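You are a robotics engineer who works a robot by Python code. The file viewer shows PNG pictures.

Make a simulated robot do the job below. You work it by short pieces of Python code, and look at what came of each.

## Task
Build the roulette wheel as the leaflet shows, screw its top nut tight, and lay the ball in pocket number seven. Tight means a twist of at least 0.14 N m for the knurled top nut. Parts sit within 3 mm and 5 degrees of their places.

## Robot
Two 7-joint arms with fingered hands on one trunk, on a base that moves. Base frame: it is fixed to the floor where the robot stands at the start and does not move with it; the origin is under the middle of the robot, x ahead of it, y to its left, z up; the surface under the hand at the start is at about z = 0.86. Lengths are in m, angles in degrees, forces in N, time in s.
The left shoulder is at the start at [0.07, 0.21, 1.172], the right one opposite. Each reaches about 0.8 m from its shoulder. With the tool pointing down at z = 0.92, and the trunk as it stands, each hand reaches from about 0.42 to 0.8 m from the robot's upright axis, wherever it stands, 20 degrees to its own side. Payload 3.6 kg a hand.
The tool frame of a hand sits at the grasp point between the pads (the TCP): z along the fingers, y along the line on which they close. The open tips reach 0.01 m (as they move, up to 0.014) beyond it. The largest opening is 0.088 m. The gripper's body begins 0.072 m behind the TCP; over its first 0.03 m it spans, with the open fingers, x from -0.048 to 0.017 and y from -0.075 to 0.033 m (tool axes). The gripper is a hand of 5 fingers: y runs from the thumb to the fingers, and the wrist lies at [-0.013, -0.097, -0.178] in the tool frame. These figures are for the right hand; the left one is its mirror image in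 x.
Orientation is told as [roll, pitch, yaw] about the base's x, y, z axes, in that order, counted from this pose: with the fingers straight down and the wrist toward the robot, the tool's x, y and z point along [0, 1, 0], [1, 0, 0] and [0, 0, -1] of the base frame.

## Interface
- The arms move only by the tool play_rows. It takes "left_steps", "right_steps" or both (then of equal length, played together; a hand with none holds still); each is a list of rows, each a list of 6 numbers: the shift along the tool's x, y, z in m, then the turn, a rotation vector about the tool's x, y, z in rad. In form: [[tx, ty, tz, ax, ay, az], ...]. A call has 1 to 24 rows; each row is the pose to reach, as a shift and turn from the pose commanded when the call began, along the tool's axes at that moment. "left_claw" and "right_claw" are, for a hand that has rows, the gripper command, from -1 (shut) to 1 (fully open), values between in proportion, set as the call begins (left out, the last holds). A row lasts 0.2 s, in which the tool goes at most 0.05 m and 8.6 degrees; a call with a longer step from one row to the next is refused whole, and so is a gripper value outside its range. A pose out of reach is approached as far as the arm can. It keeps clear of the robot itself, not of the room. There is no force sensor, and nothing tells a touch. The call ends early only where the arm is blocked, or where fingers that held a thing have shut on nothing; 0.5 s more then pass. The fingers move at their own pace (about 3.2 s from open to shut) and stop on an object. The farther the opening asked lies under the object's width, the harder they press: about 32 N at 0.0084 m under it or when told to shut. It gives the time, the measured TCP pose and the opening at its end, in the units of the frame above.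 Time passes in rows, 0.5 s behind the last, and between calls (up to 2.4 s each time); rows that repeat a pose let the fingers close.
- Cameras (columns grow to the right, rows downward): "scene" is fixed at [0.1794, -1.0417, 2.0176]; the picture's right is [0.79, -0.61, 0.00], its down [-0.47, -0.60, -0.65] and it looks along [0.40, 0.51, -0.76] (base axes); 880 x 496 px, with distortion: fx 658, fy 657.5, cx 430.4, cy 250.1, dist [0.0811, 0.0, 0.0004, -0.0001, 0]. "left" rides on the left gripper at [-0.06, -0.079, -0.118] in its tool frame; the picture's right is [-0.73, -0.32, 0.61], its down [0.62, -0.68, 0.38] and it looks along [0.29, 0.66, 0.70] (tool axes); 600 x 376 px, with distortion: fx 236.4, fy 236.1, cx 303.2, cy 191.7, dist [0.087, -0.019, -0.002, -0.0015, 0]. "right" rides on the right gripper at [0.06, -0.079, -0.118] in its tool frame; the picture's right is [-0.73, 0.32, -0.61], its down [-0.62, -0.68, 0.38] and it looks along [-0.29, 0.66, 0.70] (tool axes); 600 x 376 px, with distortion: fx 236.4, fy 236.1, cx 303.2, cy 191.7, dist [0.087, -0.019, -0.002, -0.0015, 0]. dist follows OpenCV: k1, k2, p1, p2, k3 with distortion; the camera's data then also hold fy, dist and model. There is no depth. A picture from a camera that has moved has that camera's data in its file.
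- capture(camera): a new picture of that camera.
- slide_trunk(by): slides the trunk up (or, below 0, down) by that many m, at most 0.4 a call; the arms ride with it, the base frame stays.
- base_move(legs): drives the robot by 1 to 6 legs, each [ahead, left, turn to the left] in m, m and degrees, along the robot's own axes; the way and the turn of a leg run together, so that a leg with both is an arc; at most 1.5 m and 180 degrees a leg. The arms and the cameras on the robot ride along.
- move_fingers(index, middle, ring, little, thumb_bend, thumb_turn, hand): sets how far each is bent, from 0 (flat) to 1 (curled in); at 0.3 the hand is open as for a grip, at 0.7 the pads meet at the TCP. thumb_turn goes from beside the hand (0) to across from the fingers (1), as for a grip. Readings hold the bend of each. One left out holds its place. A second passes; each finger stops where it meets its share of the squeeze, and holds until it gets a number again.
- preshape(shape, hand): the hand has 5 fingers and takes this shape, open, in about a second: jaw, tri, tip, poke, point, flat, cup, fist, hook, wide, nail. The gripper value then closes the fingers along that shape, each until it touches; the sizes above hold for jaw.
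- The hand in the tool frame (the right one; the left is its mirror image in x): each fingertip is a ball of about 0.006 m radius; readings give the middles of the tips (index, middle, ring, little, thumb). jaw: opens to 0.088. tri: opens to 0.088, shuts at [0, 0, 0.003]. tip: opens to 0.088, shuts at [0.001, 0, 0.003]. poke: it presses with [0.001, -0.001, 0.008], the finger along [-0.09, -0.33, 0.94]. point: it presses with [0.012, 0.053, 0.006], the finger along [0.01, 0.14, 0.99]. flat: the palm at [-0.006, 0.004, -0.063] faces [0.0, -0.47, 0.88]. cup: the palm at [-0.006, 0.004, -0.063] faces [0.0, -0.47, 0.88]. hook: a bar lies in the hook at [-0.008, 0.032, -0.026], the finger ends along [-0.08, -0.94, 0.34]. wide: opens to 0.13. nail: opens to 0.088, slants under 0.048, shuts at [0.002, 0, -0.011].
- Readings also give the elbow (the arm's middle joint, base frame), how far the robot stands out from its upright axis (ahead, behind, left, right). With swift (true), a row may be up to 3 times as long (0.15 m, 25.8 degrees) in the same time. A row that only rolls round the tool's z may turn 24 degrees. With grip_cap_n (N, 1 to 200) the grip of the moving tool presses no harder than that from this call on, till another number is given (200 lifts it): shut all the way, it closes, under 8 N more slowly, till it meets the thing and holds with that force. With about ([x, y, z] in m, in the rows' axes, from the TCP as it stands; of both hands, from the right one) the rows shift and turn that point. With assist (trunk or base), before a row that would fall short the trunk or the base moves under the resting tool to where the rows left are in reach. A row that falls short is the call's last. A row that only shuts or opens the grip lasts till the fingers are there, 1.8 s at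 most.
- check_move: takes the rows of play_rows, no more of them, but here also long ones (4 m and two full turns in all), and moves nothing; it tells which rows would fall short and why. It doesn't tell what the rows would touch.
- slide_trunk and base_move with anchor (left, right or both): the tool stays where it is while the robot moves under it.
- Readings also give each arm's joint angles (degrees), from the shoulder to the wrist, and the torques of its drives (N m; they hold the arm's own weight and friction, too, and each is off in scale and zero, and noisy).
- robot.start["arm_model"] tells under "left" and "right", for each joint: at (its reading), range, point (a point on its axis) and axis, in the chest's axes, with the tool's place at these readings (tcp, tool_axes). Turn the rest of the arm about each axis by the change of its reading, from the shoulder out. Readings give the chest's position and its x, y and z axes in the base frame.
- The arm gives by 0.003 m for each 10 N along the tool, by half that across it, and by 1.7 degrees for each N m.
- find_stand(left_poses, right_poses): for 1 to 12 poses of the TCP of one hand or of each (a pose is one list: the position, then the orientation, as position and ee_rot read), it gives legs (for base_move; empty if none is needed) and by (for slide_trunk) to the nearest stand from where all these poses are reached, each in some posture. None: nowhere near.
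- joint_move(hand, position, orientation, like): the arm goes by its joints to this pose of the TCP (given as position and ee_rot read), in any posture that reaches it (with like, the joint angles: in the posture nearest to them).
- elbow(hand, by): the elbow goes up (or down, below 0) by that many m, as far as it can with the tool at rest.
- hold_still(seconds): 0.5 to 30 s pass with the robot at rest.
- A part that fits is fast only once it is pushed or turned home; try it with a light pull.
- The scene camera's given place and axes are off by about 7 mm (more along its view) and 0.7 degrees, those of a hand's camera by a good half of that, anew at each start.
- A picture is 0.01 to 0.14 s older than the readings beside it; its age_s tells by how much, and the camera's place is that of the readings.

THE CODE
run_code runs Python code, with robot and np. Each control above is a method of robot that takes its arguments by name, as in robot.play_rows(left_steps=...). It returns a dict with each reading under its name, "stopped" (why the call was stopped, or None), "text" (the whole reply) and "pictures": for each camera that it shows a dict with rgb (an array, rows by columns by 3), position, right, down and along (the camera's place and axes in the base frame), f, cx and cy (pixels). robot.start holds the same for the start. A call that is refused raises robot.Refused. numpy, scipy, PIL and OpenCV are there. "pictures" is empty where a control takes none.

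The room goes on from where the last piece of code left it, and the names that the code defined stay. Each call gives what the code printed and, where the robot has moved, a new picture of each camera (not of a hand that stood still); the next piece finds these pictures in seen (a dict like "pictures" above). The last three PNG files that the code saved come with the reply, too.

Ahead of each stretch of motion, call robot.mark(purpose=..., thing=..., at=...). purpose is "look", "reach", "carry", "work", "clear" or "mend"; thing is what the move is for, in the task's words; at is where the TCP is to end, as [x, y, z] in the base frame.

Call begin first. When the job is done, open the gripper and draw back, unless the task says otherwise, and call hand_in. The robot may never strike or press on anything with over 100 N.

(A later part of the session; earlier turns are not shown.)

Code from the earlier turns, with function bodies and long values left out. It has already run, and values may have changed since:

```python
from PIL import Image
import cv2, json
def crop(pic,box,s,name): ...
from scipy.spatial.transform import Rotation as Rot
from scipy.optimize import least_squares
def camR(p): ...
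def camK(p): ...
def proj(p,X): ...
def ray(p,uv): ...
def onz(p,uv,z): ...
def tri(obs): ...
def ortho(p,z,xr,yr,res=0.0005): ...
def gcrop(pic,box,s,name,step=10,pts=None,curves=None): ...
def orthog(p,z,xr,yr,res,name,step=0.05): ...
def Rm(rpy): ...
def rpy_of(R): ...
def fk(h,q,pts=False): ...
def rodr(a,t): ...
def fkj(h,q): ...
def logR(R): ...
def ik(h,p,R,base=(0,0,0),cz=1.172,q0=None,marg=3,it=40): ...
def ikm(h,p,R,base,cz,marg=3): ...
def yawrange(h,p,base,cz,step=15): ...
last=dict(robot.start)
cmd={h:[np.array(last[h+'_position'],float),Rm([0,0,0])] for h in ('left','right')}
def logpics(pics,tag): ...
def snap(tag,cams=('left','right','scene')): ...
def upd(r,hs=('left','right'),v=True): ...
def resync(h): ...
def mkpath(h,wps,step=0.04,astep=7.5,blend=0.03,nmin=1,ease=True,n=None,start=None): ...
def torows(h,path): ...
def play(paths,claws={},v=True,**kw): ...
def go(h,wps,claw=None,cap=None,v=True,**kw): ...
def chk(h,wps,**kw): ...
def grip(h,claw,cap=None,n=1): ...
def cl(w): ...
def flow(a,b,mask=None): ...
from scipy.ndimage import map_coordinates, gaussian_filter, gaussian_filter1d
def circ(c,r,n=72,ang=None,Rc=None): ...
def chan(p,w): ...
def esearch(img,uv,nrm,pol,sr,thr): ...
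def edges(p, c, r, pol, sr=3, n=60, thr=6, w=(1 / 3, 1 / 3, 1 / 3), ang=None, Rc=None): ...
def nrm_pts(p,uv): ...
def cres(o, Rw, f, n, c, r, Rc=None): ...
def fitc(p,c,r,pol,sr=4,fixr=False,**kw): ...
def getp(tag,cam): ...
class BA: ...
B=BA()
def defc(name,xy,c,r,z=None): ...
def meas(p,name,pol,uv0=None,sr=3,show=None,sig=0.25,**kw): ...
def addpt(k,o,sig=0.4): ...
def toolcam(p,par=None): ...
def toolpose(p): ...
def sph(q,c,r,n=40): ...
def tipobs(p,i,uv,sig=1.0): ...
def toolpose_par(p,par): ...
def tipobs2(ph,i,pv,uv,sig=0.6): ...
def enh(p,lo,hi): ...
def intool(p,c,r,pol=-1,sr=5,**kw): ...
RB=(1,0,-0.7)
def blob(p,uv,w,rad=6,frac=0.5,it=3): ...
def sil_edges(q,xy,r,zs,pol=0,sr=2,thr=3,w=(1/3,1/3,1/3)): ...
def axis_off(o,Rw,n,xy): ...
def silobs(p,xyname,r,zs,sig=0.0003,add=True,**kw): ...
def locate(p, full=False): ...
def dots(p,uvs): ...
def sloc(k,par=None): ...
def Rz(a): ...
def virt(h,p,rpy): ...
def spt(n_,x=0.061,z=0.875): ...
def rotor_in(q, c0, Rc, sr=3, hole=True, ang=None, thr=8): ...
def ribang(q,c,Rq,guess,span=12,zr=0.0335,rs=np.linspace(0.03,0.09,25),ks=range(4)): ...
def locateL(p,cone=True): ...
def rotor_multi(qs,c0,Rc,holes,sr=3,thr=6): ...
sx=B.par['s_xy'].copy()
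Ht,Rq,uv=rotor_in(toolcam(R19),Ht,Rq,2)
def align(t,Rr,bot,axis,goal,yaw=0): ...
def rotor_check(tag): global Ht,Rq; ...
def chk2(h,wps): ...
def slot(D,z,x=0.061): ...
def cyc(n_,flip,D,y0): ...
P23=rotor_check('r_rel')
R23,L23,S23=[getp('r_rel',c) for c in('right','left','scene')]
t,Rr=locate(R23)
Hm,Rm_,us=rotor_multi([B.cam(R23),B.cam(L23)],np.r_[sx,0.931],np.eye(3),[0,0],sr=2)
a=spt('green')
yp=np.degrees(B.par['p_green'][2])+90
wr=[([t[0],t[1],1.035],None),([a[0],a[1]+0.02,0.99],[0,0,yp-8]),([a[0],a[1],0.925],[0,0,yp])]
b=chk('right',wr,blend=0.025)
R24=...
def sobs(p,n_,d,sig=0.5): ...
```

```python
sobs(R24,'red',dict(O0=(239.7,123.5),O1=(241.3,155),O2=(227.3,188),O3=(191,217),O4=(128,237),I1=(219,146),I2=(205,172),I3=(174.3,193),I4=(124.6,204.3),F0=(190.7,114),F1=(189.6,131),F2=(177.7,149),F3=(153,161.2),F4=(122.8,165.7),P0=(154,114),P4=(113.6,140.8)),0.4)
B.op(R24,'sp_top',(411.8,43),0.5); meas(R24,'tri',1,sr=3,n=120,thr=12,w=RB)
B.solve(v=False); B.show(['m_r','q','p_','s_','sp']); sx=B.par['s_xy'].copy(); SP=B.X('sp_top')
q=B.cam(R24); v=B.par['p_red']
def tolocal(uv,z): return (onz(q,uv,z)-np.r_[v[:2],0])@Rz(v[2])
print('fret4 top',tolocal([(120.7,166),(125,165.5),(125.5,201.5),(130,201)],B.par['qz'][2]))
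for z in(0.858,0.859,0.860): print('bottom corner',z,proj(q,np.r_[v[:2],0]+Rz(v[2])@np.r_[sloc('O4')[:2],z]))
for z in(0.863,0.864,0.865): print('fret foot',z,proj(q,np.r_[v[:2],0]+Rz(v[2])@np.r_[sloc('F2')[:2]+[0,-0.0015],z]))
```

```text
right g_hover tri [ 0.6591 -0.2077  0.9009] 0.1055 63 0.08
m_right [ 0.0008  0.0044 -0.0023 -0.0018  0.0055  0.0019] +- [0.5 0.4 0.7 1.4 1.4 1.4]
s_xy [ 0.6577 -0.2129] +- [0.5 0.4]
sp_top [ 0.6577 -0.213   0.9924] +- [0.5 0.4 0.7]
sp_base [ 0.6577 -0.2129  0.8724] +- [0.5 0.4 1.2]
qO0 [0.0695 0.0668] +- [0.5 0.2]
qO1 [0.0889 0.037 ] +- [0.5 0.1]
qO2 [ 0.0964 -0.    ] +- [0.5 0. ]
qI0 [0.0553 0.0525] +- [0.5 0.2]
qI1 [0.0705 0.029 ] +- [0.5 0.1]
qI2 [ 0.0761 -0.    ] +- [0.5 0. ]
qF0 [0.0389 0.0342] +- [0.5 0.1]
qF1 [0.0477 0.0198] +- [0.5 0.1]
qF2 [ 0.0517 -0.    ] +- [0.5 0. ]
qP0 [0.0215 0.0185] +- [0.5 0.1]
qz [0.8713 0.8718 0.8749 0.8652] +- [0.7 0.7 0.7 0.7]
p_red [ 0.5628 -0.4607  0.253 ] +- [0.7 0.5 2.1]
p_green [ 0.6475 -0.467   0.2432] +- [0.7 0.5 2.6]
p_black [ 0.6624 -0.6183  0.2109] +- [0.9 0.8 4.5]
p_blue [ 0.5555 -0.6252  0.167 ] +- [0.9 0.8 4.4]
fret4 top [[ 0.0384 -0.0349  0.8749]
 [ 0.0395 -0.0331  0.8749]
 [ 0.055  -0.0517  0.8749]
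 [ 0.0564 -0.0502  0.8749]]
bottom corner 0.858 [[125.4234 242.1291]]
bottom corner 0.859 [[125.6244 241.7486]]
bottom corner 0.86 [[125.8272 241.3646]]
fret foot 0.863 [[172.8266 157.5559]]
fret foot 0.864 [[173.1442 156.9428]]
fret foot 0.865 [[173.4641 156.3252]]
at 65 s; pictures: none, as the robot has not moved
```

```python
ZS=0.860
def sl(k): return sloc(k)-[0,0,ZS]
def build_model():
    M=[]  # point, tangent, outward dir, kind
    def seg(a,b,n,inside,kind,m=0.15):
        t=(b-a)/np.linalg.norm(b-a); o=np.cross(t,[0,0,1]); o*=np.sign(o@((a+b)/2-inside)) or 1
        for u in np.linspace(m,1-m,n): M.append((a+(b-a)*u,t,o,kind))
    zb=(sl('O1')[2]+sl('I1')[2])/2
    g=lambda k:np.r_[sl(k)[:2],zb]
    for i in(1,3):
        c=(g('O%d'%i)+g('I%d'%(i+1)))/2
        seg(g('I%d'%i),g('O%d'%i),6,c,'w',0.2);seg(g('I%d'%(i+1)),g('O%d'%(i+1)),6,c,'w',0.2);seg(g('I%d'%i),g('I%d'%(i+1)),6,c,'w',0.2)
        a0,a1=[np.arctan2(g('O%d'%j)[1],g('O%d'%j)[0]) for j in(i,i+1)]
        for u in np.linspace(0.1,0.9,8):
            a=a0+(a1-a0)*u; e=np.array([np.cos(a),np.sin(a),0]); M.append((e*0.0963+[0,0,zb],np.cross([0,0,1],e),e,'w'))
    c=np.array([0.05,0,0]); zp=sl('P0')[2]
    seg(sl('P0'),sl('P4'),10,c,'c',0.1)
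    for k in'04':
        d=g('O'+k)-g('P'+k); d/=np.linalg.norm(d); seg(sl('P'+k),sl('P'+k)+d*0.018,5,c,'c')
    for i in range(5):
        a=sl('F%d'%i); an=np.radians(45-22.5*i); seg(a,a+0.023*np.array([np.cos(an),np.sin(an),0]),5,c+[0,0.001,0],'f')
    return [np.array([m[i] for m in M]) for i in range(4)]
SM=build_model()
def handmask(p):
    h=p['cam']; m=np.zeros(p['rgb'].shape[:2],np.uint8)
    if h=='scene': return m
    q=toolcam(p); T=proj(q,p[h+'_tips']).astype(int)
    if h=='right':
        cv2.fillPoly(m,[np.array([(325,148),(380,125),(470,145),(530,168),(600,140),(600,376),(465,376),(455,330),(400,280),(390,262),(345,284),(320,288),(300,250),(318,215)])],1); ba,bf=(320,262),(335,170)
    else:
        cv2.fillPoly(m,[np.array([(275,160),(220,140),(130,160),(0,200),(0,376),(130,376),(200,285),(260,315),(295,280),(270,225)])],1); ba,bf=(280,285),(265,180)
    cv2.line(m,ba,tuple(map(int,T[4])),1,36)
    for i in(0,1): cv2.line(m,bf,tuple(map(int,T[i])),1,24)
    return m
def ridge(img,uv,nr,sr,thr,sg=1.2):
    ts=np.arange(-sr-5,sr+5.01,0.25); out=[];idx=[]
    for i,(u,n) in enumerate(zip(uv,nr)):
        pr=map_coordinates(img,[u[1]+ts*n[1],u[0]+ts*n[0]],order=1,mode='nearest'); g=-gaussian_filter1d(pr,sg*4,order=2)*(sg*4)**2
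        k=20+np.argmax(g[20:-20])
        if g[k]<thr or g[k]<g[k-1] or g[k]<g[k+1]: continue
        d=0.5*(g[k-1]-g[k+1])/(g[k-1]-2*g[k]+g[k+1]-1e-9); out.append(u+n*(ts[k]+d*.25)); idx.append(i)
    return np.array(out).reshape(-1,2),np.array(idx,int)
CW={'red':(1,-.5,-.5),'green':(-.5,1,-.5),'blue':(-.7,-.3,1),'black':(-.5,-.5,-.5)}
FW={'red':(0,1,-.3),'green':(1,0,-.3),'blue':(1,.2,-.4),'black':(.6,.5,-.3)}
def sect_meas(q,col,t,Rs,sr):
    Pm,Tm,Om,K=SM; X=t+Pm@Rs.T; uv=proj(q,X); tt=proj(q,X+Tm@Rs.T*1e-3)-uv; oo=proj(q,X+Om@Rs.T*1e-3)-uv
    nr=np.c_[tt[:,1],-tt[:,0]]; nr/=np.linalg.norm(nr,axis=1,keepdims=True); nr*=np.sign((nr*oo).sum(1))[:,None]
    m=handmask(q); Hh,Ww=m.shape; ui=uv.round().astype(int); ok=(ui[:,0]>3)&(ui[:,0]<Ww-4)&(ui[:,1]>3)&(ui[:,1]<Hh-4); ok[ok]&=m[ui[ok,1],ui[ok,0]]==0
    U=[];I=[]
    for kind in'wcf':
        ii=np.where(ok&(K==kind))[0]
        if kind=='f': u,j=ridge(chan(q,FW[col]),uv[ii],nr[ii],sr,4)
        else: u,j=esearch(chan(q,(.33,.33,.33) if kind=='w' else CW[col]),uv[ii],nr[ii],-1,sr,8 if kind=='w' else 4)
        U.append(u);I.append(ii[j])
    I=np.concatenate(I); return np.concatenate(U),I,nr[I]
def sect_fit(qs,col,t,Rs,srs=(5,3,2,1.5),flat=False,v=True):
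    t=np.array(t,float)
    for sr in srs:
        ms=[sect_meas(q,col,t,Rs,sr) for q in qs]; c=np.array([0.06,0,0.01])
        def pose(x):
            Rn=Rs@Rot.from_rotvec(x[3:]*([0,0,1] if flat else 1)).as_matrix(); return t+x[:3]+Rs@c-Rn@c,Rn
        def f(x):
            tn,Rn=pose(x); return np.concatenate([((proj(q,tn+SM[0][I]@Rn.T)-U)*N).sum(1) for q,(U,I,N) in zip(qs,ms)])
        so=least_squares(f,np.zeros(6),loss='cauchy',f_scale=max(0.35,sr*0.2),x_scale=[1e-3]*3+[2e-2]*3); t,Rs=pose(so.x)
    ok=abs(so.fun)<0.7
    if v: print('sector fit',ok.sum(),'/',len(ok),so.fun[ok].std().round(2))
    return t,Rs
def sect_draw(q,t,Rs,name,s=5,extra=[]):
    uv=proj(q,t+SM[0]@Rs.T); lo=np.maximum(uv.min(0)-20,0).astype(int); hi=np.minimum(uv.max(0)+20,q['rgb'].shape[1::-1]).astype(int)
    gcrop(q,(lo[0],lo[1],hi[0],hi[1]),min(s,1100/(hi-lo).max()),name,step=0,curves=[uv]+extra)
def in_hand(p,col,tw,Rw,**kw):
    t,Rr=toolpose(p); ts,Rs=sect_fit([toolcam(p)],col,Rr.T@(tw-t),Rr.T@Rw,**kw); report(p,ts,Rs); return ts,Rs
def report(p,ts,Rs):
    print('TCP in sector (mm)',(-Rs.T@ts*1000).round(1),'tool y heading',np.degrees(np.arctan2(Rs[1,1],Rs[1,0])).round(2),'up in tool',Rs[:,2])
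    print(' tips in sector',((p['right_tips'][[0,1,4]]-ts)@Rs*1000).round(1).tolist())
def spose(n_): v=B.par['p_'+n_]; return np.r_[v[:2],ZS],Rz(v[2])
ts,Rs=in_hand(R24,'green',*spose('green'))
def goto_rel(h,ts,Rs,pts,yaw,**kw):
    # TCP to points given in the sector's frame
    t,Rr=cmd[h]; tw=t+Rr@ts; Rw=Rr@Rs; a=np.arctan2(Rw[1,0],Rw[0,0]); c=np.array([0.06,0,0.012]); cw=tw+Rw@c
    return go(h,[(cw+Rz(a)@(np.array(p)-c),[0,0,np.degrees(a)+yaw]) for p in pts],**kw)
cmd['right']=list(toolpose(R24))
goto_rel('right',ts,Rs,[[0.060,0,0.04],[0.060,0,0.026]],90,claw=cl(0.0125),step=0.012,blend=0.005)
R25=snap('g_low',('right',))['right']; ts,Rs=in_hand(R25,'green',*spose('green'))
tipc=lambda p:[sph(toolcam(p),t,0.006,24) for t in p[p['cam']+'_tips'][[0,1,4]]]
sect_draw(toolcam(R25),ts,Rs,'a.png',extra=tipc(R25))
```

```text
sector fit 83 / 84 0.19
TCP in sector (mm) [62.9 -1.8 66.7] tool y heading 89.67 up in tool [ 0.0073  0.0092 -0.9999]
 tips in sector [[54.9, 23.0, 63.0], [70.4, 23.1, 63.4], [62.6, -28.2, 64.7]]
right pos [0.705, -0.4512, 0.8837] rot [0.2, -0.4, 104.1] gap 0.011 d(mm) [-0.6  1.6 -2.3] q [84.8, 54.9, -102.2, 85.6, 127.4, -66.2, -86.5] t 66.7
sector fit 54 / 61 0.17
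TCP in sector (mm) [59.5  1.  25. ] tool y heading 90.24 up in tool [-0.0038  0.0215 -0.9998]
 tips in sector [[51.7, 13.5, 20.4], [67.8, 12.0, 21.8], [59.6, -11.0, 22.3]]
at 67 s; pictures: scene, right, a.png
```

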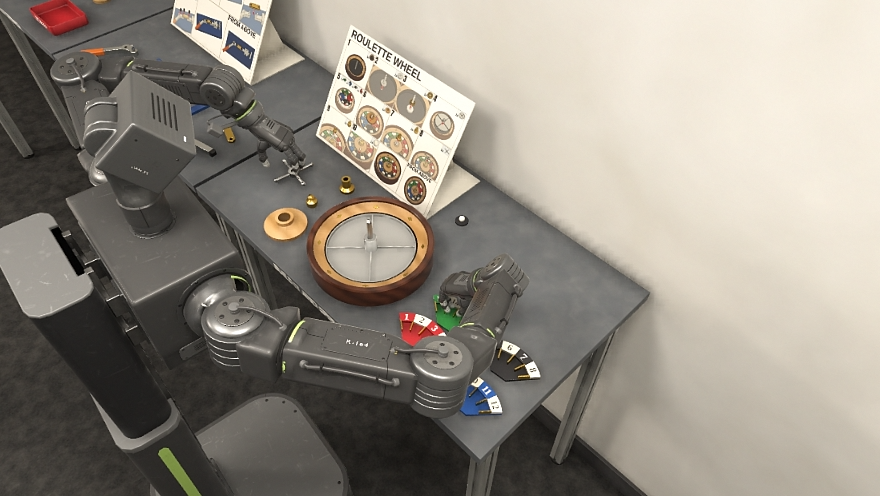

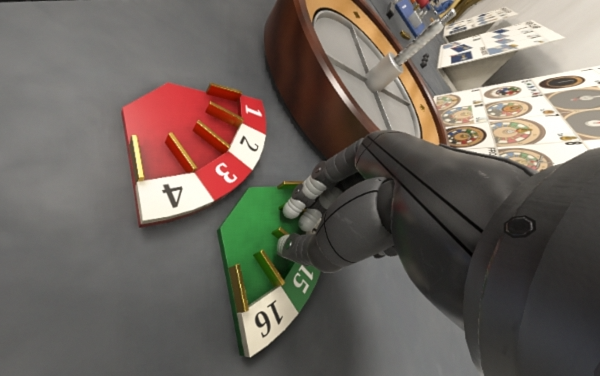

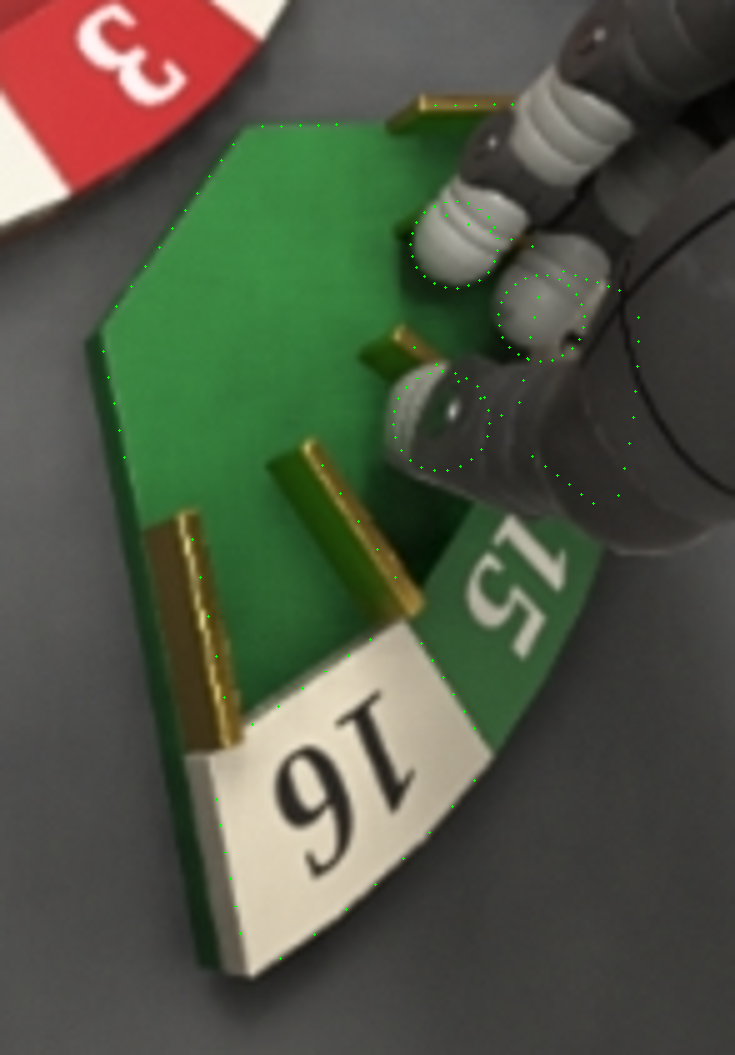

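```python
ts,Rs=in_hand(R25,'green',*spose('green'),flat=True)
cmd['right']=list(toolpose(R25))
goto_rel('right',ts,Rs,[[0.0603,0,0.021],[0.0603,0,0.0150]],90,step=0.006,blend=0.002)
print(last['right_joint torques'])
grip('right',-1,cap=10); print(last['right_joint torques'])
R26=snap('g_grip',('right',))['right']; tsf,Rsf=in_hand(R26,'green',*spose('green'),flat=True); ts,Rs=in_hand(R26,'green',*spose('green'))
sect_draw(toolcam(R26),ts,Rs,'a.png',extra=tipc(R26))
```

```text
sector fit 59 / 61 0.32
TCP in sector (mm) [59.5  1.2 25.2] tool y heading 89.72 up in tool [ 0.0023  0.0041 -1.    ]
 tips in sector [[51.8, 13.6, 20.5], [67.9, 12.1, 21.8], [59.4, -10.9, 22.8]]
right pos [0.707, -0.4527, 0.8759] rot [-0.1, -0.2, 104.4] gap 0.012 d(mm) [ 1.9 -0.5  0.6] q [83.6, 54.4, -102.0, 84.4, 127.1, -65.9, -88.0] t 67.7
[12.58, 0.59, 3.63, 0.45, -0.08, 0.01, 0.02]
right pos [0.7067, -0.4524, 0.8754] rot [-0.1, 0.1, 104.4] gap 0.0001 d(mm) [ 1.6 -0.2  0.1] q [83.7, 54.3, -102.1, 84.5, 126.9, -65.9, -87.7] t 69.4
[13.41, 1.71, 3.89, 0.16, 0.02, 0.0, -0.01]
sector fit 57 / 61 0.31
TCP in sector (mm) [61.1  1.  16.6] tool y heading 89.72 up in tool [-0.0013 -0.0023 -1.    ]
 tips in sector [[53.6, 3.0, 13.1], [68.9, 4.0, 15.0], [61.4, -7.1, 14.5]]
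sector fit 53 / 61 0.19
TCP in sector (mm) [61.   0.9 16.6] tool y heading 90.04 up in tool [-0.0132  0.0123 -0.9998]
 tips in sector [[53.6, 2.9, 13.0], [68.8, 4.0, 15.2], [61.4, -7.2, 14.4]]
at 69 s; pictures: scene, right, a.png
```

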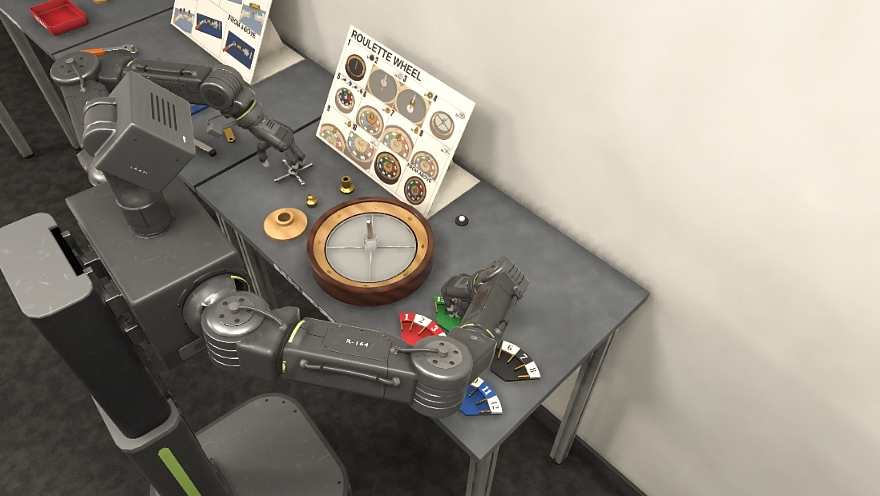

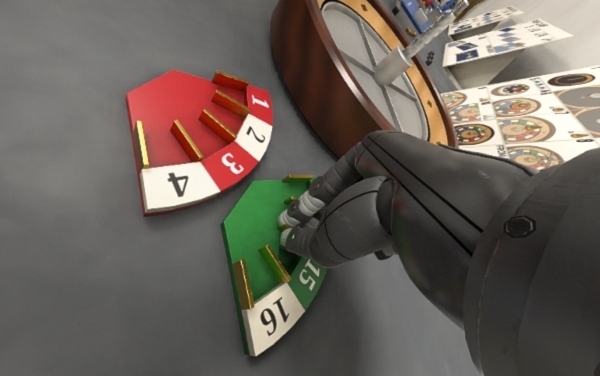

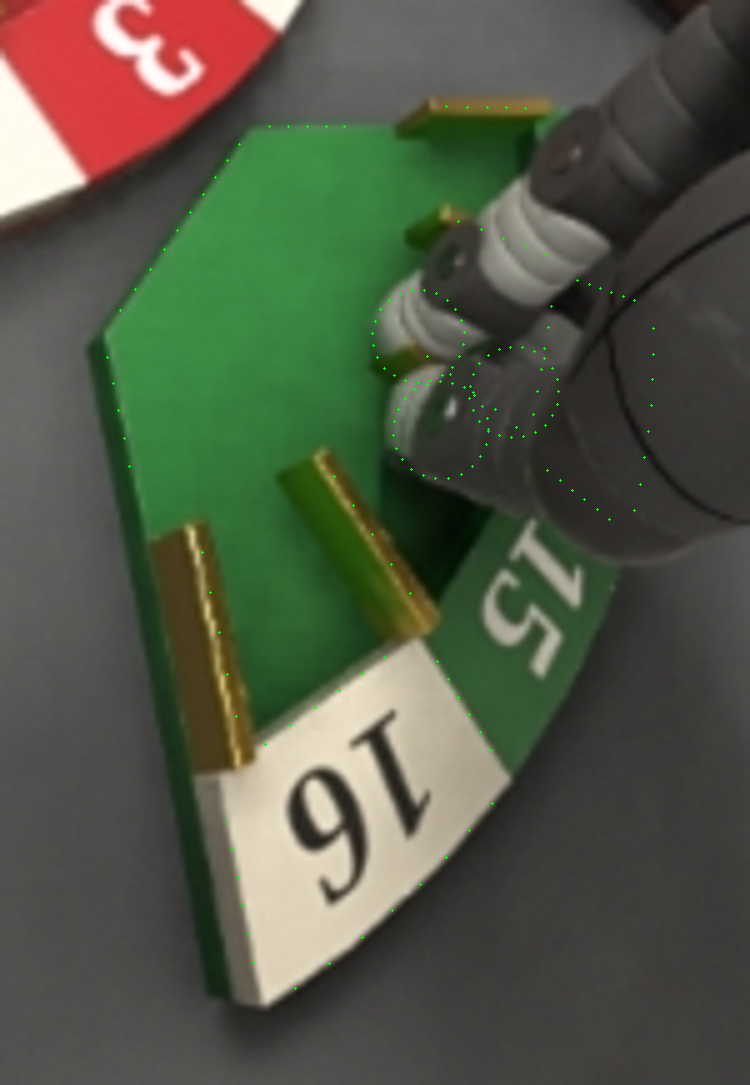

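```python
BIAS=Rs.T@Rsf   # tracker's tilt error, from the sector lying flat
robot.mark(purpose='carry',thing='green sector',at=slot(-82,0.908).round(3).tolist())
p0=cmd['right'][0].copy()
go('right',[(p0+[0,0,0.015],None)],step=0.008)
P27=snap('g_lift'); R27=P27['right']; ts,Rs=sect_fit([toolcam(R27)],'green',ts,Rs,srs=(7,4,2,1.5)); report(R27,ts,Rs)
sect_draw(toolcam(R27),ts,Rs,'a.png',extra=tipc(R27))
locateL(P27['left'])
RZ=0.9303
def topview(p,name,z=0.8965,res=0.00025,ang=None):
    im=ortho(B.cam(p),z,(sx[0]-0.11,sx[0]+0.11),(sx[1]-0.11,sx[1]+0.11),res).copy(); c=0.11/res
    if ang is not None:
        for k in range(4):
            for r_ in np.arange(0.02,0.1,0.01):
                a=np.radians(ang+90*k); cv2.circle(im,(int(round(c-r_*np.sin(a)/res)),int(round(c-r_*np.cos(a)/res))),1,(255,0,255),-1)
    if name: Image.fromarray(im).save(name)
    return im
print(ribang(B.cam(P27['scene']),np.r_[sx,RZ],np.eye(3),53,zr=0.033),ribang(B.cam(P27['left']),np.r_[sx,RZ],np.eye(3),53,zr=0.033))
topview(P27['left'],'b.png',0.897,ang=53.3);topview(R23,'c.png',0.897,ang=53.3);
```

```text
right pos [0.7046, -0.4529, 0.8887] rot [-0.2, 0.1, 104.5] gap 0.0021 d(mm) [-0.5 -0.7 -1.6] q [84.9, 55.2, -101.4, 85.9, 126.6, -67.0, -86.3] t 70.4
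sector fit 54 / 61 0.24
TCP in sector (mm) [61.  -0.3 16.8] tool y heading 92.01 up in tool [-0.0116  0.0359 -0.9993]
 tips in sector [[54.3, 3.4, 12.9], [68.9, 3.9, 14.5], [60.3, -6.6, 15.7]]
left g_lift ci [ 0.5524 -0.0096  0.8887] 0.0143 60 0.08
left g_lift co [ 0.5523 -0.0097  0.8675] 0.05042 60 0.08
located [0.5774 0.0012 1.027 ] [ -0.35   0.02 -51.73] vs cmd [ 0.4 -0.4  0.7] 117 0.14
[(np.float64(53.5), np.float64(32.4)), (np.float64(53.4), np.float64(21.5)), (np.float64(52.7), np.float64(11.2)), (np.float64(53.9), np.float64(35.3))] [(np.float64(52.2), np.float64(12.1)), (np.float64(54.4), np.float64(46.6)), (np.float64(55.0), np.float64(20.0)), (np.float64(52.5), np.float64(20.9))]
at 70 s; pictures: scene, right, a.png, b.png, c.png
```

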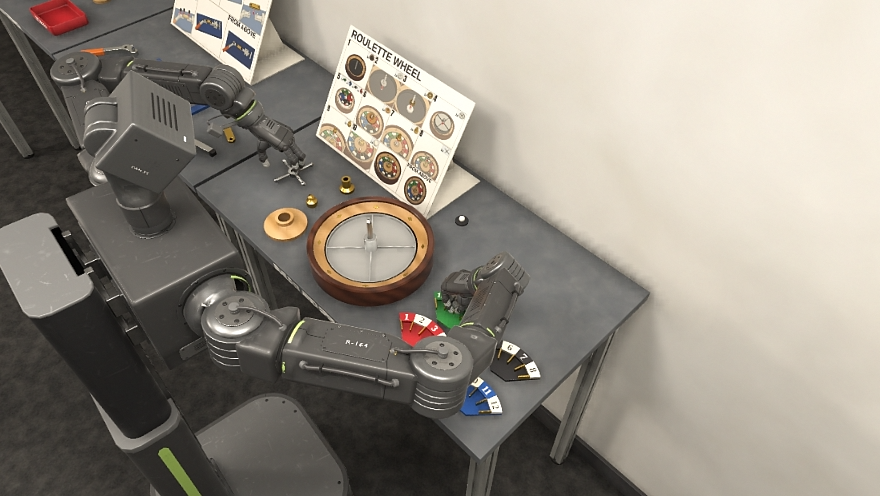

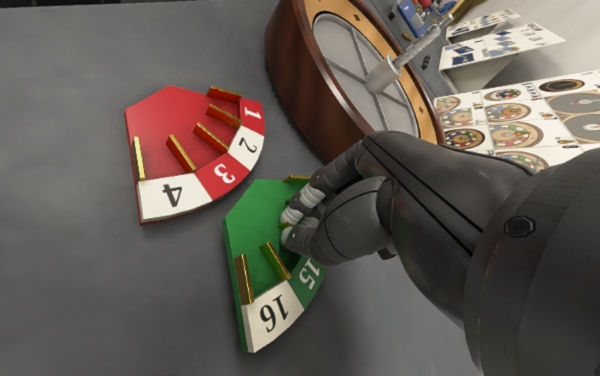

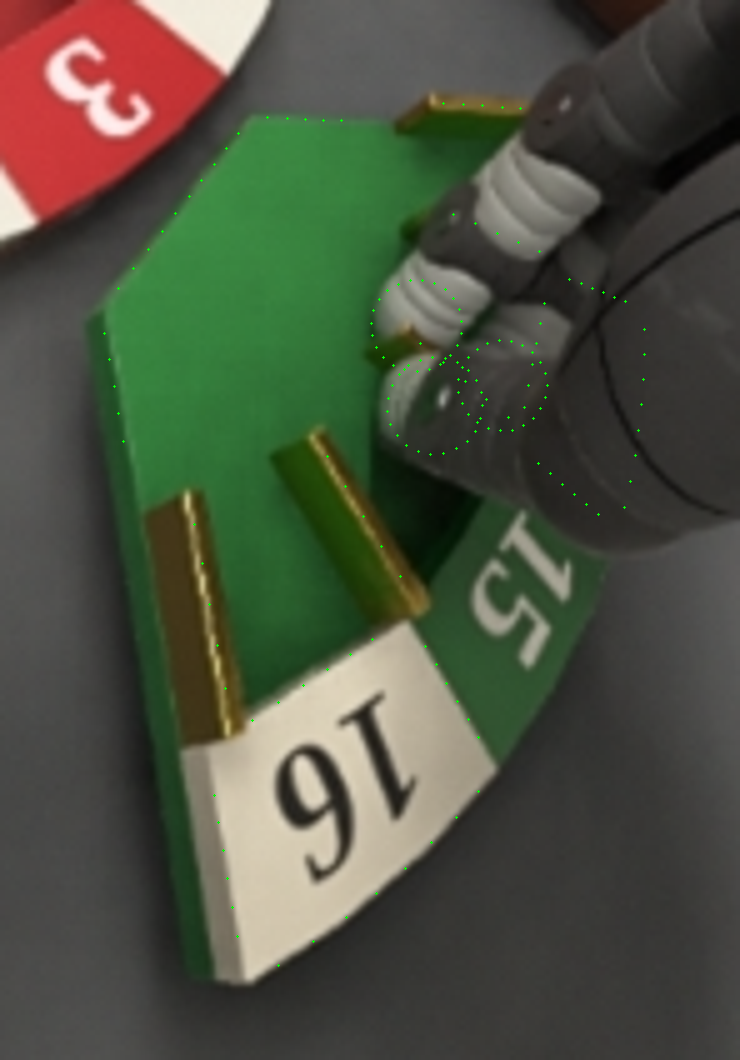

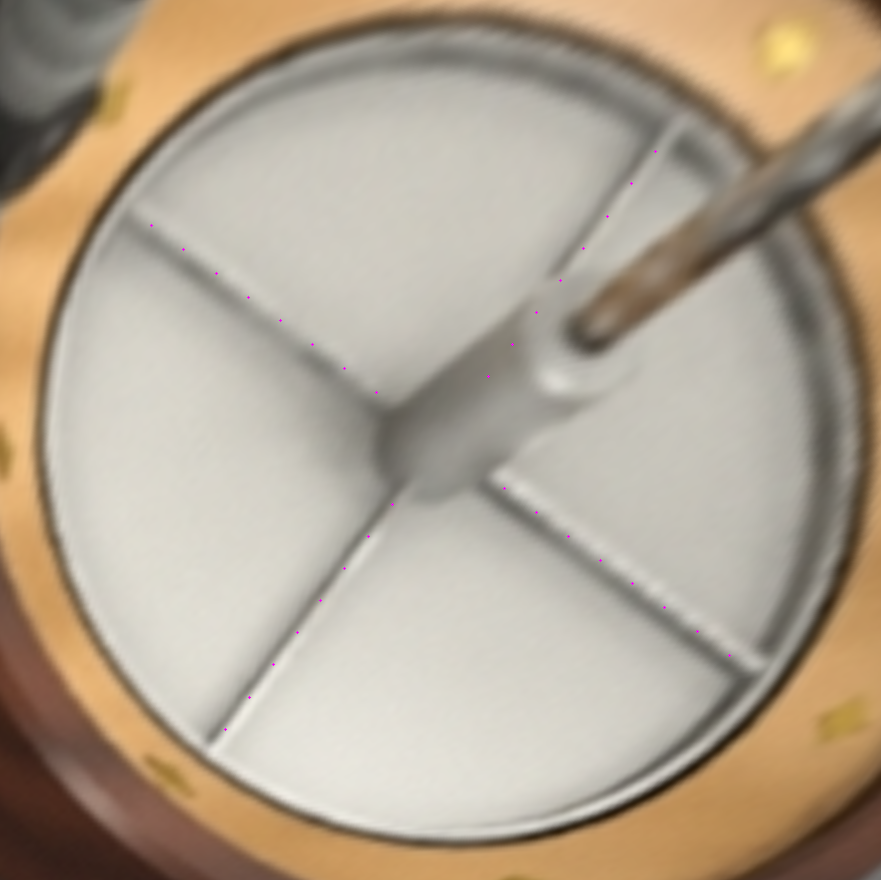

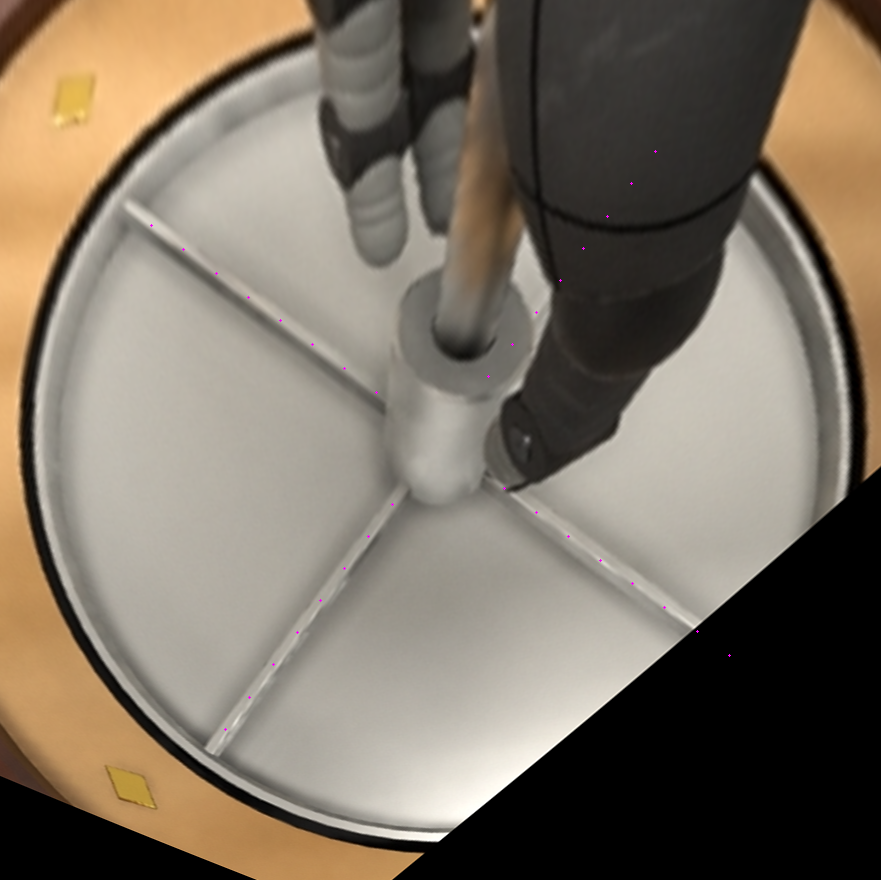

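```python
ZF=0.8918; CS=np.array([0.06,0,0.012])
def unbias(ts,Rs):
    Rn=Rs@BIAS; return ts+Rs@CS-Rn@CS,Rn
def tool_for(ts,Rs,D,z,out=0.0):
    ts,Rs=unbias(ts,Rs); Rg=Rz(np.radians(D)); tg=np.r_[sx,z]+Rg@[out,0,0]; Rt=Rg@Rs.T; return tg-Rt@ts,Rt
cmd['right']=list(toolpose(R27)); p0=cmd['right'][0]; D=53.4-135
g,Rg=tool_for(ts,Rs,D,0.907); g2,_=tool_for(ts,Rs,D,0.962,0.03); g1,_=tool_for(ts,Rs,D,0.945,0.002)
wr=[([p0[0],p0[1],0.975],[0,0,90]),(g2,Rg),(g1,Rg),(g,Rg)]
def sect_state(tag,col,D,draw=True):
    global ts,Rs
    Pp=snap(tag); Rp,Lp=Pp['right'],Pp['left']
    t,Rr=locate(Rp); ts,Rs=sect_fit([toolcam(Rp)],col,ts,Rs,srs=(6,3,2,1.5)); report(Rp,ts,Rs)
    a,b=unbias(ts,Rs); tw,Rw=t+Rr@a,Rr@b
    def rep(nm,tw,Rw):
        Rg=Rz(np.radians(D)); e=Rg.T@(tw+Rw@[0.065,0,0]-np.r_[sx,ZF])-[0.065,0,0]
        print(nm,'radial,tang,height (mm)',(e*1000).round(2),'roll,pitch,yaw',np.degrees(logR(Rg.T@Rw)).round(2),'corner z',[round(((tw+Rw@np.r_[sl(k)[:2],0])[2]-ZF)*1000,1) for k in('O0','O2','O4','P0')]); return e
    e=rep('by right:',tw,Rw)
    B.pic(Lp); meas_q(Lp); locate(Lp)
    tl,Rl=sect_fit([B.cam(Lp)],col,tw,Rw,srs=(3,2,1.5)); rep('by left: ',tl,Rl)
    tb,Rb=sect_fit([B.cam(Lp),B.cam(Rp)],col,tw,Rw,srs=(3,2,1.5)); rep('by both: ',tb,Rb)
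    print('ribs',[(float(a),float(b)) for a,b in ribang(B.cam(Rp),np.r_[sx,RZ],np.eye(3),(D+45)%90,zr=0.0325,span=6)],[(float(a),float(b)) for a,b in ribang(B.cam(Lp),np.r_[sx,RZ],np.eye(3),(D+45)%90,zr=0.0325,span=6)])
    if draw:
        sect_draw(B.cam(Rp),tw,Rw,'a.png'); sect_draw(B.cam(Lp),tw,Rw,'b.png',s=8)
    return dict(P=Pp,t=t,R=Rr,tw=tw,Rw=Rw,e=e,tb=tb,Rb=Rb)
def meas_q(p):
    q=B.cam(p)
    for nm,pol,w in(('ci',1,(1/3,)*3),('co',-1,(1,0,0))):
        c,r=B.C(nm); B.oc(p,nm,fitc(q,c,r,pol,3,w=w)[2])
b=chk('right',wr,blend=0.025,step=0.03,astep=7)
if 'every row' in b['text']:
    go('right',wr,blend=0.025,step=0.03,astep=7)
    st=sect_state('g_over','green',D)
```

```text
every row is in reach
right fingertips at the last pose, as now bent (base frame): [[0.67, -0.266, 0.92], [0.673, -0.281, 0.921], [0.666, -0.296, 0.978], [0.666, -0.306, 0.982], [0.66, -0.275, 0.922]]
right pos [0.6658, -0.2729, 0.9243] rot [0.3, -1.3, 10.1] gap 0.0021 d(mm) [-0.6  0.5  0.6] q [100.6, 33.3, -116.3, 127.7, 43.3, -69.2, 99.2] t 75.3
located [ 0.6653 -0.2724  0.9231] [ 0.29 -1.2  10.07] vs cmd [-1.   1.  -0.6] 45 0.1
sector fit 49 / 51 0.18
TCP in sector (mm) [60.8 -0.3 16.8] tool y heading 91.88 up in tool [-0.0246  0.0304 -0.9992]
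 tips in sector [[52.6, 3.5, 13.8], [70.0, 3.6, 14.9], [60.8, -5.8, 14.6]]
by right: radial,tang,height (mm) [-1.25 -0.77 14.46] roll,pitch,yaw [0.24 1.   0.14] corner z [np.float64(14.7), np.float64(13.9), np.float64(14.1), np.float64(15.3)]
located [0.5773 0.002  1.0267] [ -0.31  -0.07 -51.75] vs cmd [0.2 0.3 0.4] 94 0.16
sector fit 52 / 60 0.17
by left:  radial,tang,height (mm) [-3.3  -2.41 16.95] roll,pitch,yaw [-1.    1.09 -1.97] corner z [np.float64(15.7), np.float64(16.4), np.float64(18.0), np.float64(17.4)]
sector fit 99 / 113 0.23
by both:  radial,tang,height (mm) [-1.35 -1.29 15.19] roll,pitch,yaw [-0.61  1.07 -0.61] corner z [np.float64(14.4), np.float64(14.6), np.float64(15.8), np.float64(15.8)]
ribs [(53.4, 90.7), (53.5, 50.7), (51.8, 90.3), (49.6, 1.4)] [(52.5, 14.2), (54.6, 29.8), (53.3, 15.1), (56.5, 7.2)]
at 75 s; pictures: scene, right, a.png, b.png
```

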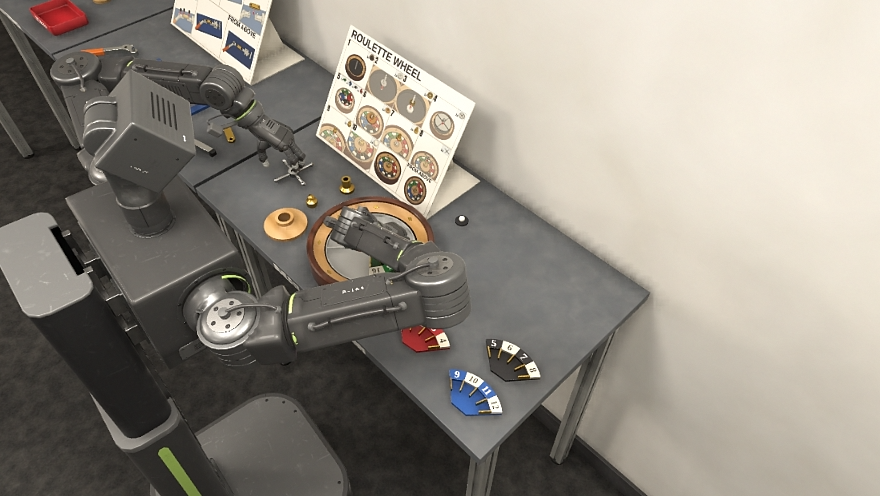

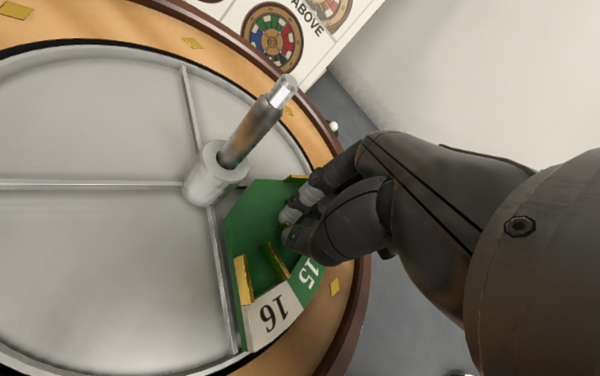

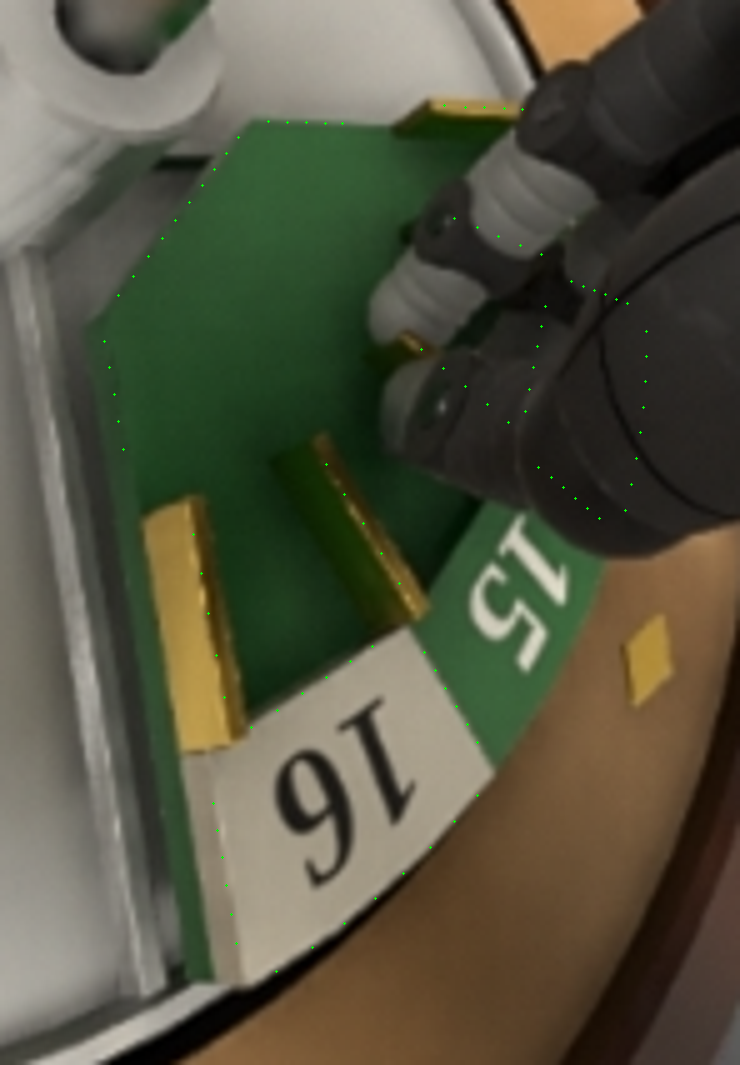

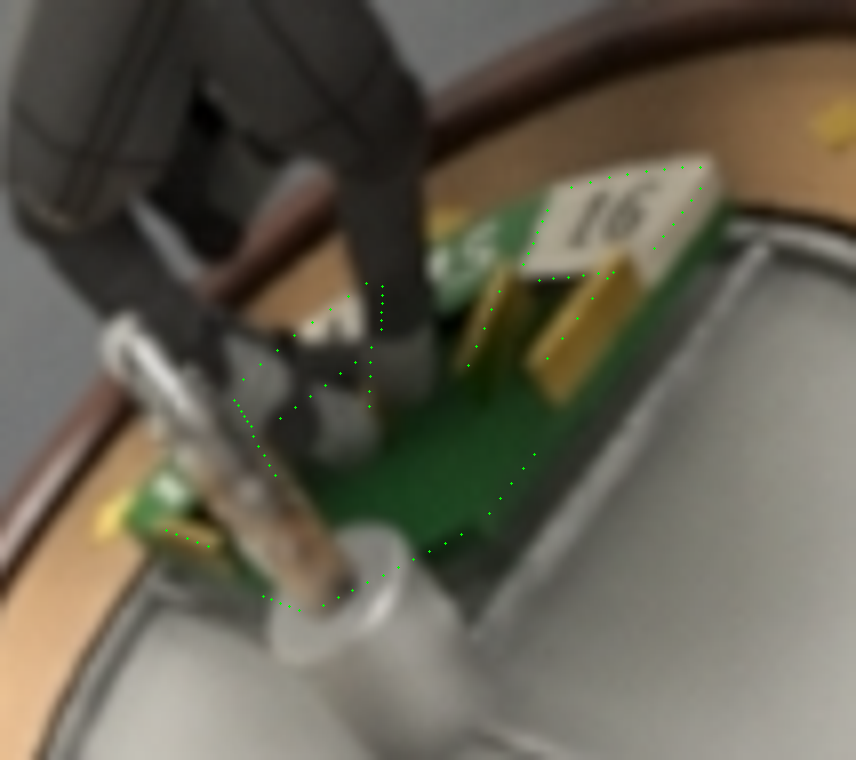

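```python
Rp=st['P']['right']; q=B.cam(Rp)
def rotor_curves(q,ang):
    cs=[proj(q,circ([*sx,RZ-0.0308],r_,180)) for r_ in(0.0975,0.1003)]+[proj(q,circ([*sx,RZ],0.013,36)),proj(q,circ(SP,0.004,16))]
    for k in range(4):
        Rk=Rz(np.radians(ang+90*k))
        for o in(-0.0013,0.0013): cs.append(proj(q,np.array([[r_,o,0] for r_ in np.arange(0.015,0.098,0.004)])@Rk.T+[*sx,0.8978]))
    return cs
gcrop(Rp,(130,50,340,376),3.6,'a.png',step=0,curves=rotor_curves(q,53.4));gcrop(Rp,(180,230,300,376),7,'b.png',step=0,curves=rotor_curves(q,53.4));
```

```text
at 75 s; pictures: a.png, b.png
```

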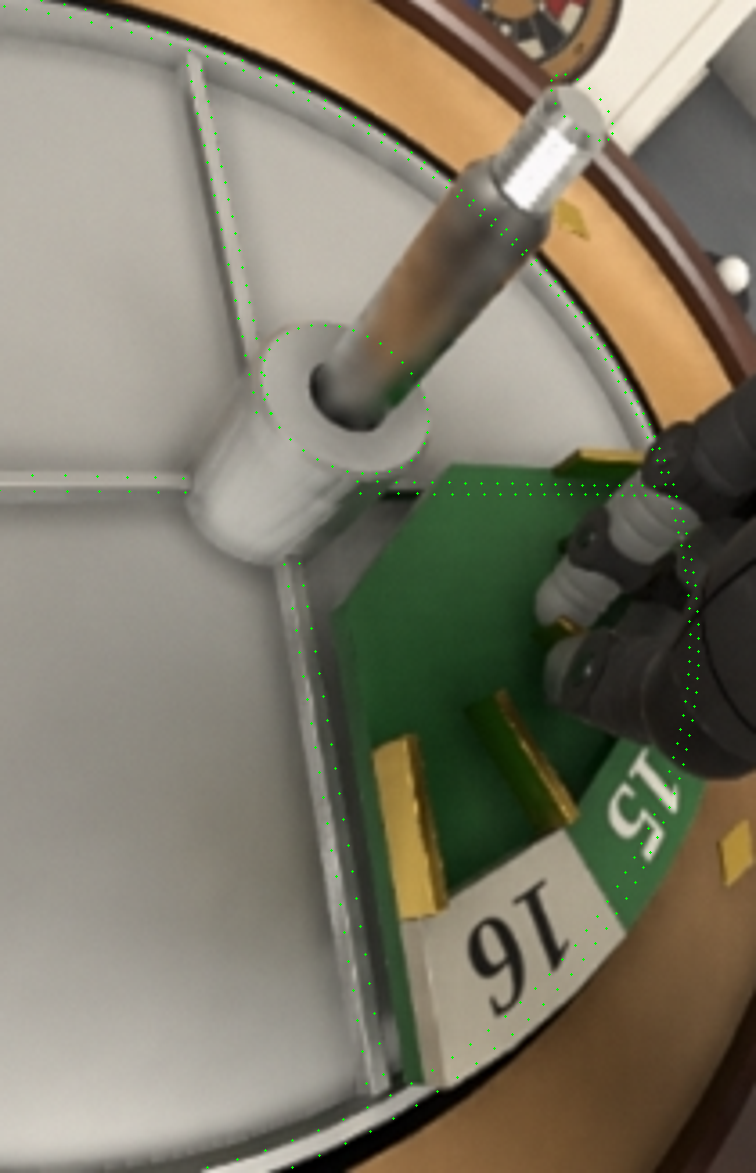

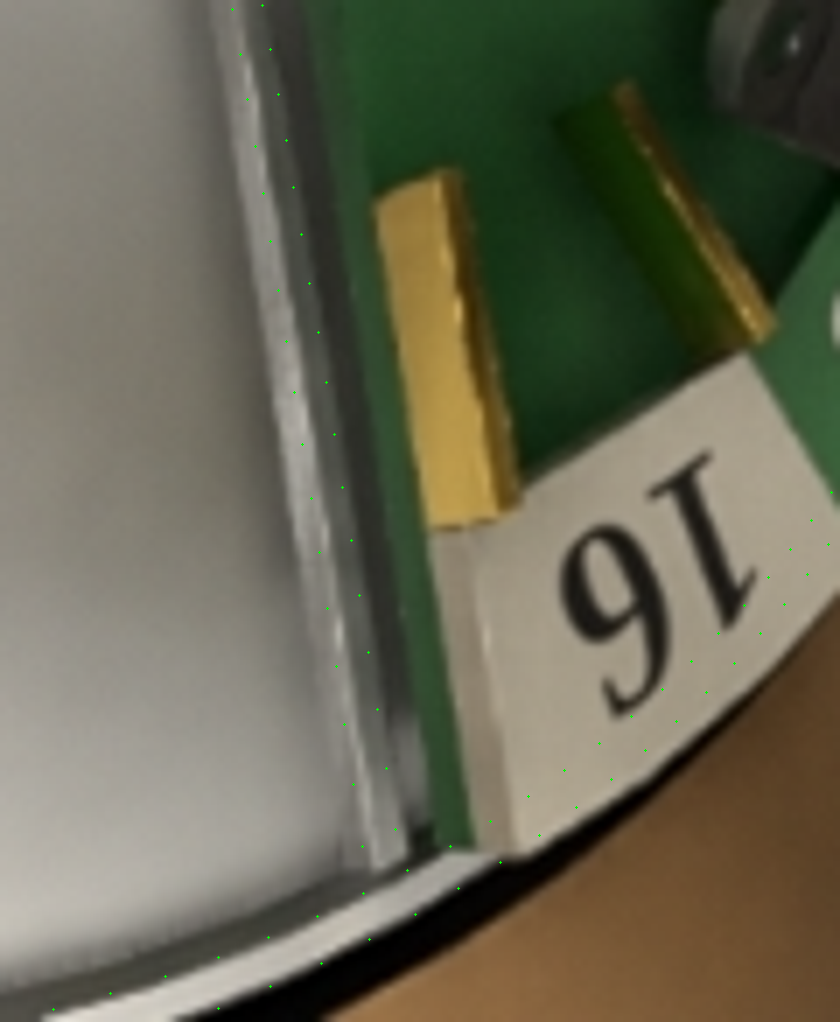

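```python
cmd['right']=[st['t'],st['R']]
g1,Rg=tool_for(ts,Rs,D+0.2,ZF+0.011); g,_=tool_for(ts,Rs,D+0.2,ZF+0.003)
print(last['right_joint torques'])
go('right',[(g1,Rg),(g,Rg)],step=0.004,blend=0.001)
print(last['right_joint torques'])
st=sect_state('g_in','green',D)
```

```text
[15.3, 0.56, 4.83, 0.39, -0.33, -0.04, 0.01]
right pos [0.6681, -0.2744, 0.9133] rot [-0.7, -1.2, 10.1] gap 0.0013 d(mm) [ 1.6 -1.2  1.7] q [99.2, 32.6, -117.0, 126.4, 41.8, -69.3, 99.0] t 76.6
[13.56, -0.03, 4.16, -0.56, -0.25, -0.26, 0.01]
located [ 0.668  -0.2733  0.9122] [-0.55 -1.09  9.99] vs cmd [ 1.5 -0.1  0.6] 54 0.13
sector fit 53 / 61 0.24
TCP in sector (mm) [60.8  0.3 16.7] tool y heading 91.04 up in tool [ 0.0427  0.0057 -0.9991]
 tips in sector [[52.9, 3.9, 13.9], [69.5, 4.2, 14.1], [62.1, -6.9, 14.9]]
by right: radial,tang,height (mm) [1.43 1.58 4.04] roll,pitch,yaw [ 1.66 -3.67  0.85] corner z [np.float64(6.2), np.float64(6.1), np.float64(2.4), np.float64(1.8)]
located [0.577  0.0022 1.0265] [ -0.3   -0.13 -51.76] vs cmd [-0.   0.6  0.2] 92 0.12
sector fit 59 / 62 0.23
by left:  radial,tang,height (mm) [2.6 0.8 4.1] roll,pitch,yaw [-0.42 -4.31 -1.91] corner z [np.float64(4.0), np.float64(6.5), np.float64(4.8), np.float64(0.7)]
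sector fit 105 / 125 0.25
by both:  radial,tang,height (mm) [1.29 1.02 4.78] roll,pitch,yaw [ 0.71 -3.41 -0.07] corner z [np.float64(5.9), np.float64(6.6), np.float64(4.2), np.float64(2.4)]
ribs [(53.1, 94.4), (54.8, 53.9), (52.6, 72.5), (56.0, 30.6)] [(52.1, 11.2), (54.7, 37.9), (53.8, 20.8), (47.4, 5.9)]
at 77 s; pictures: scene, right, a.png, b.png
```

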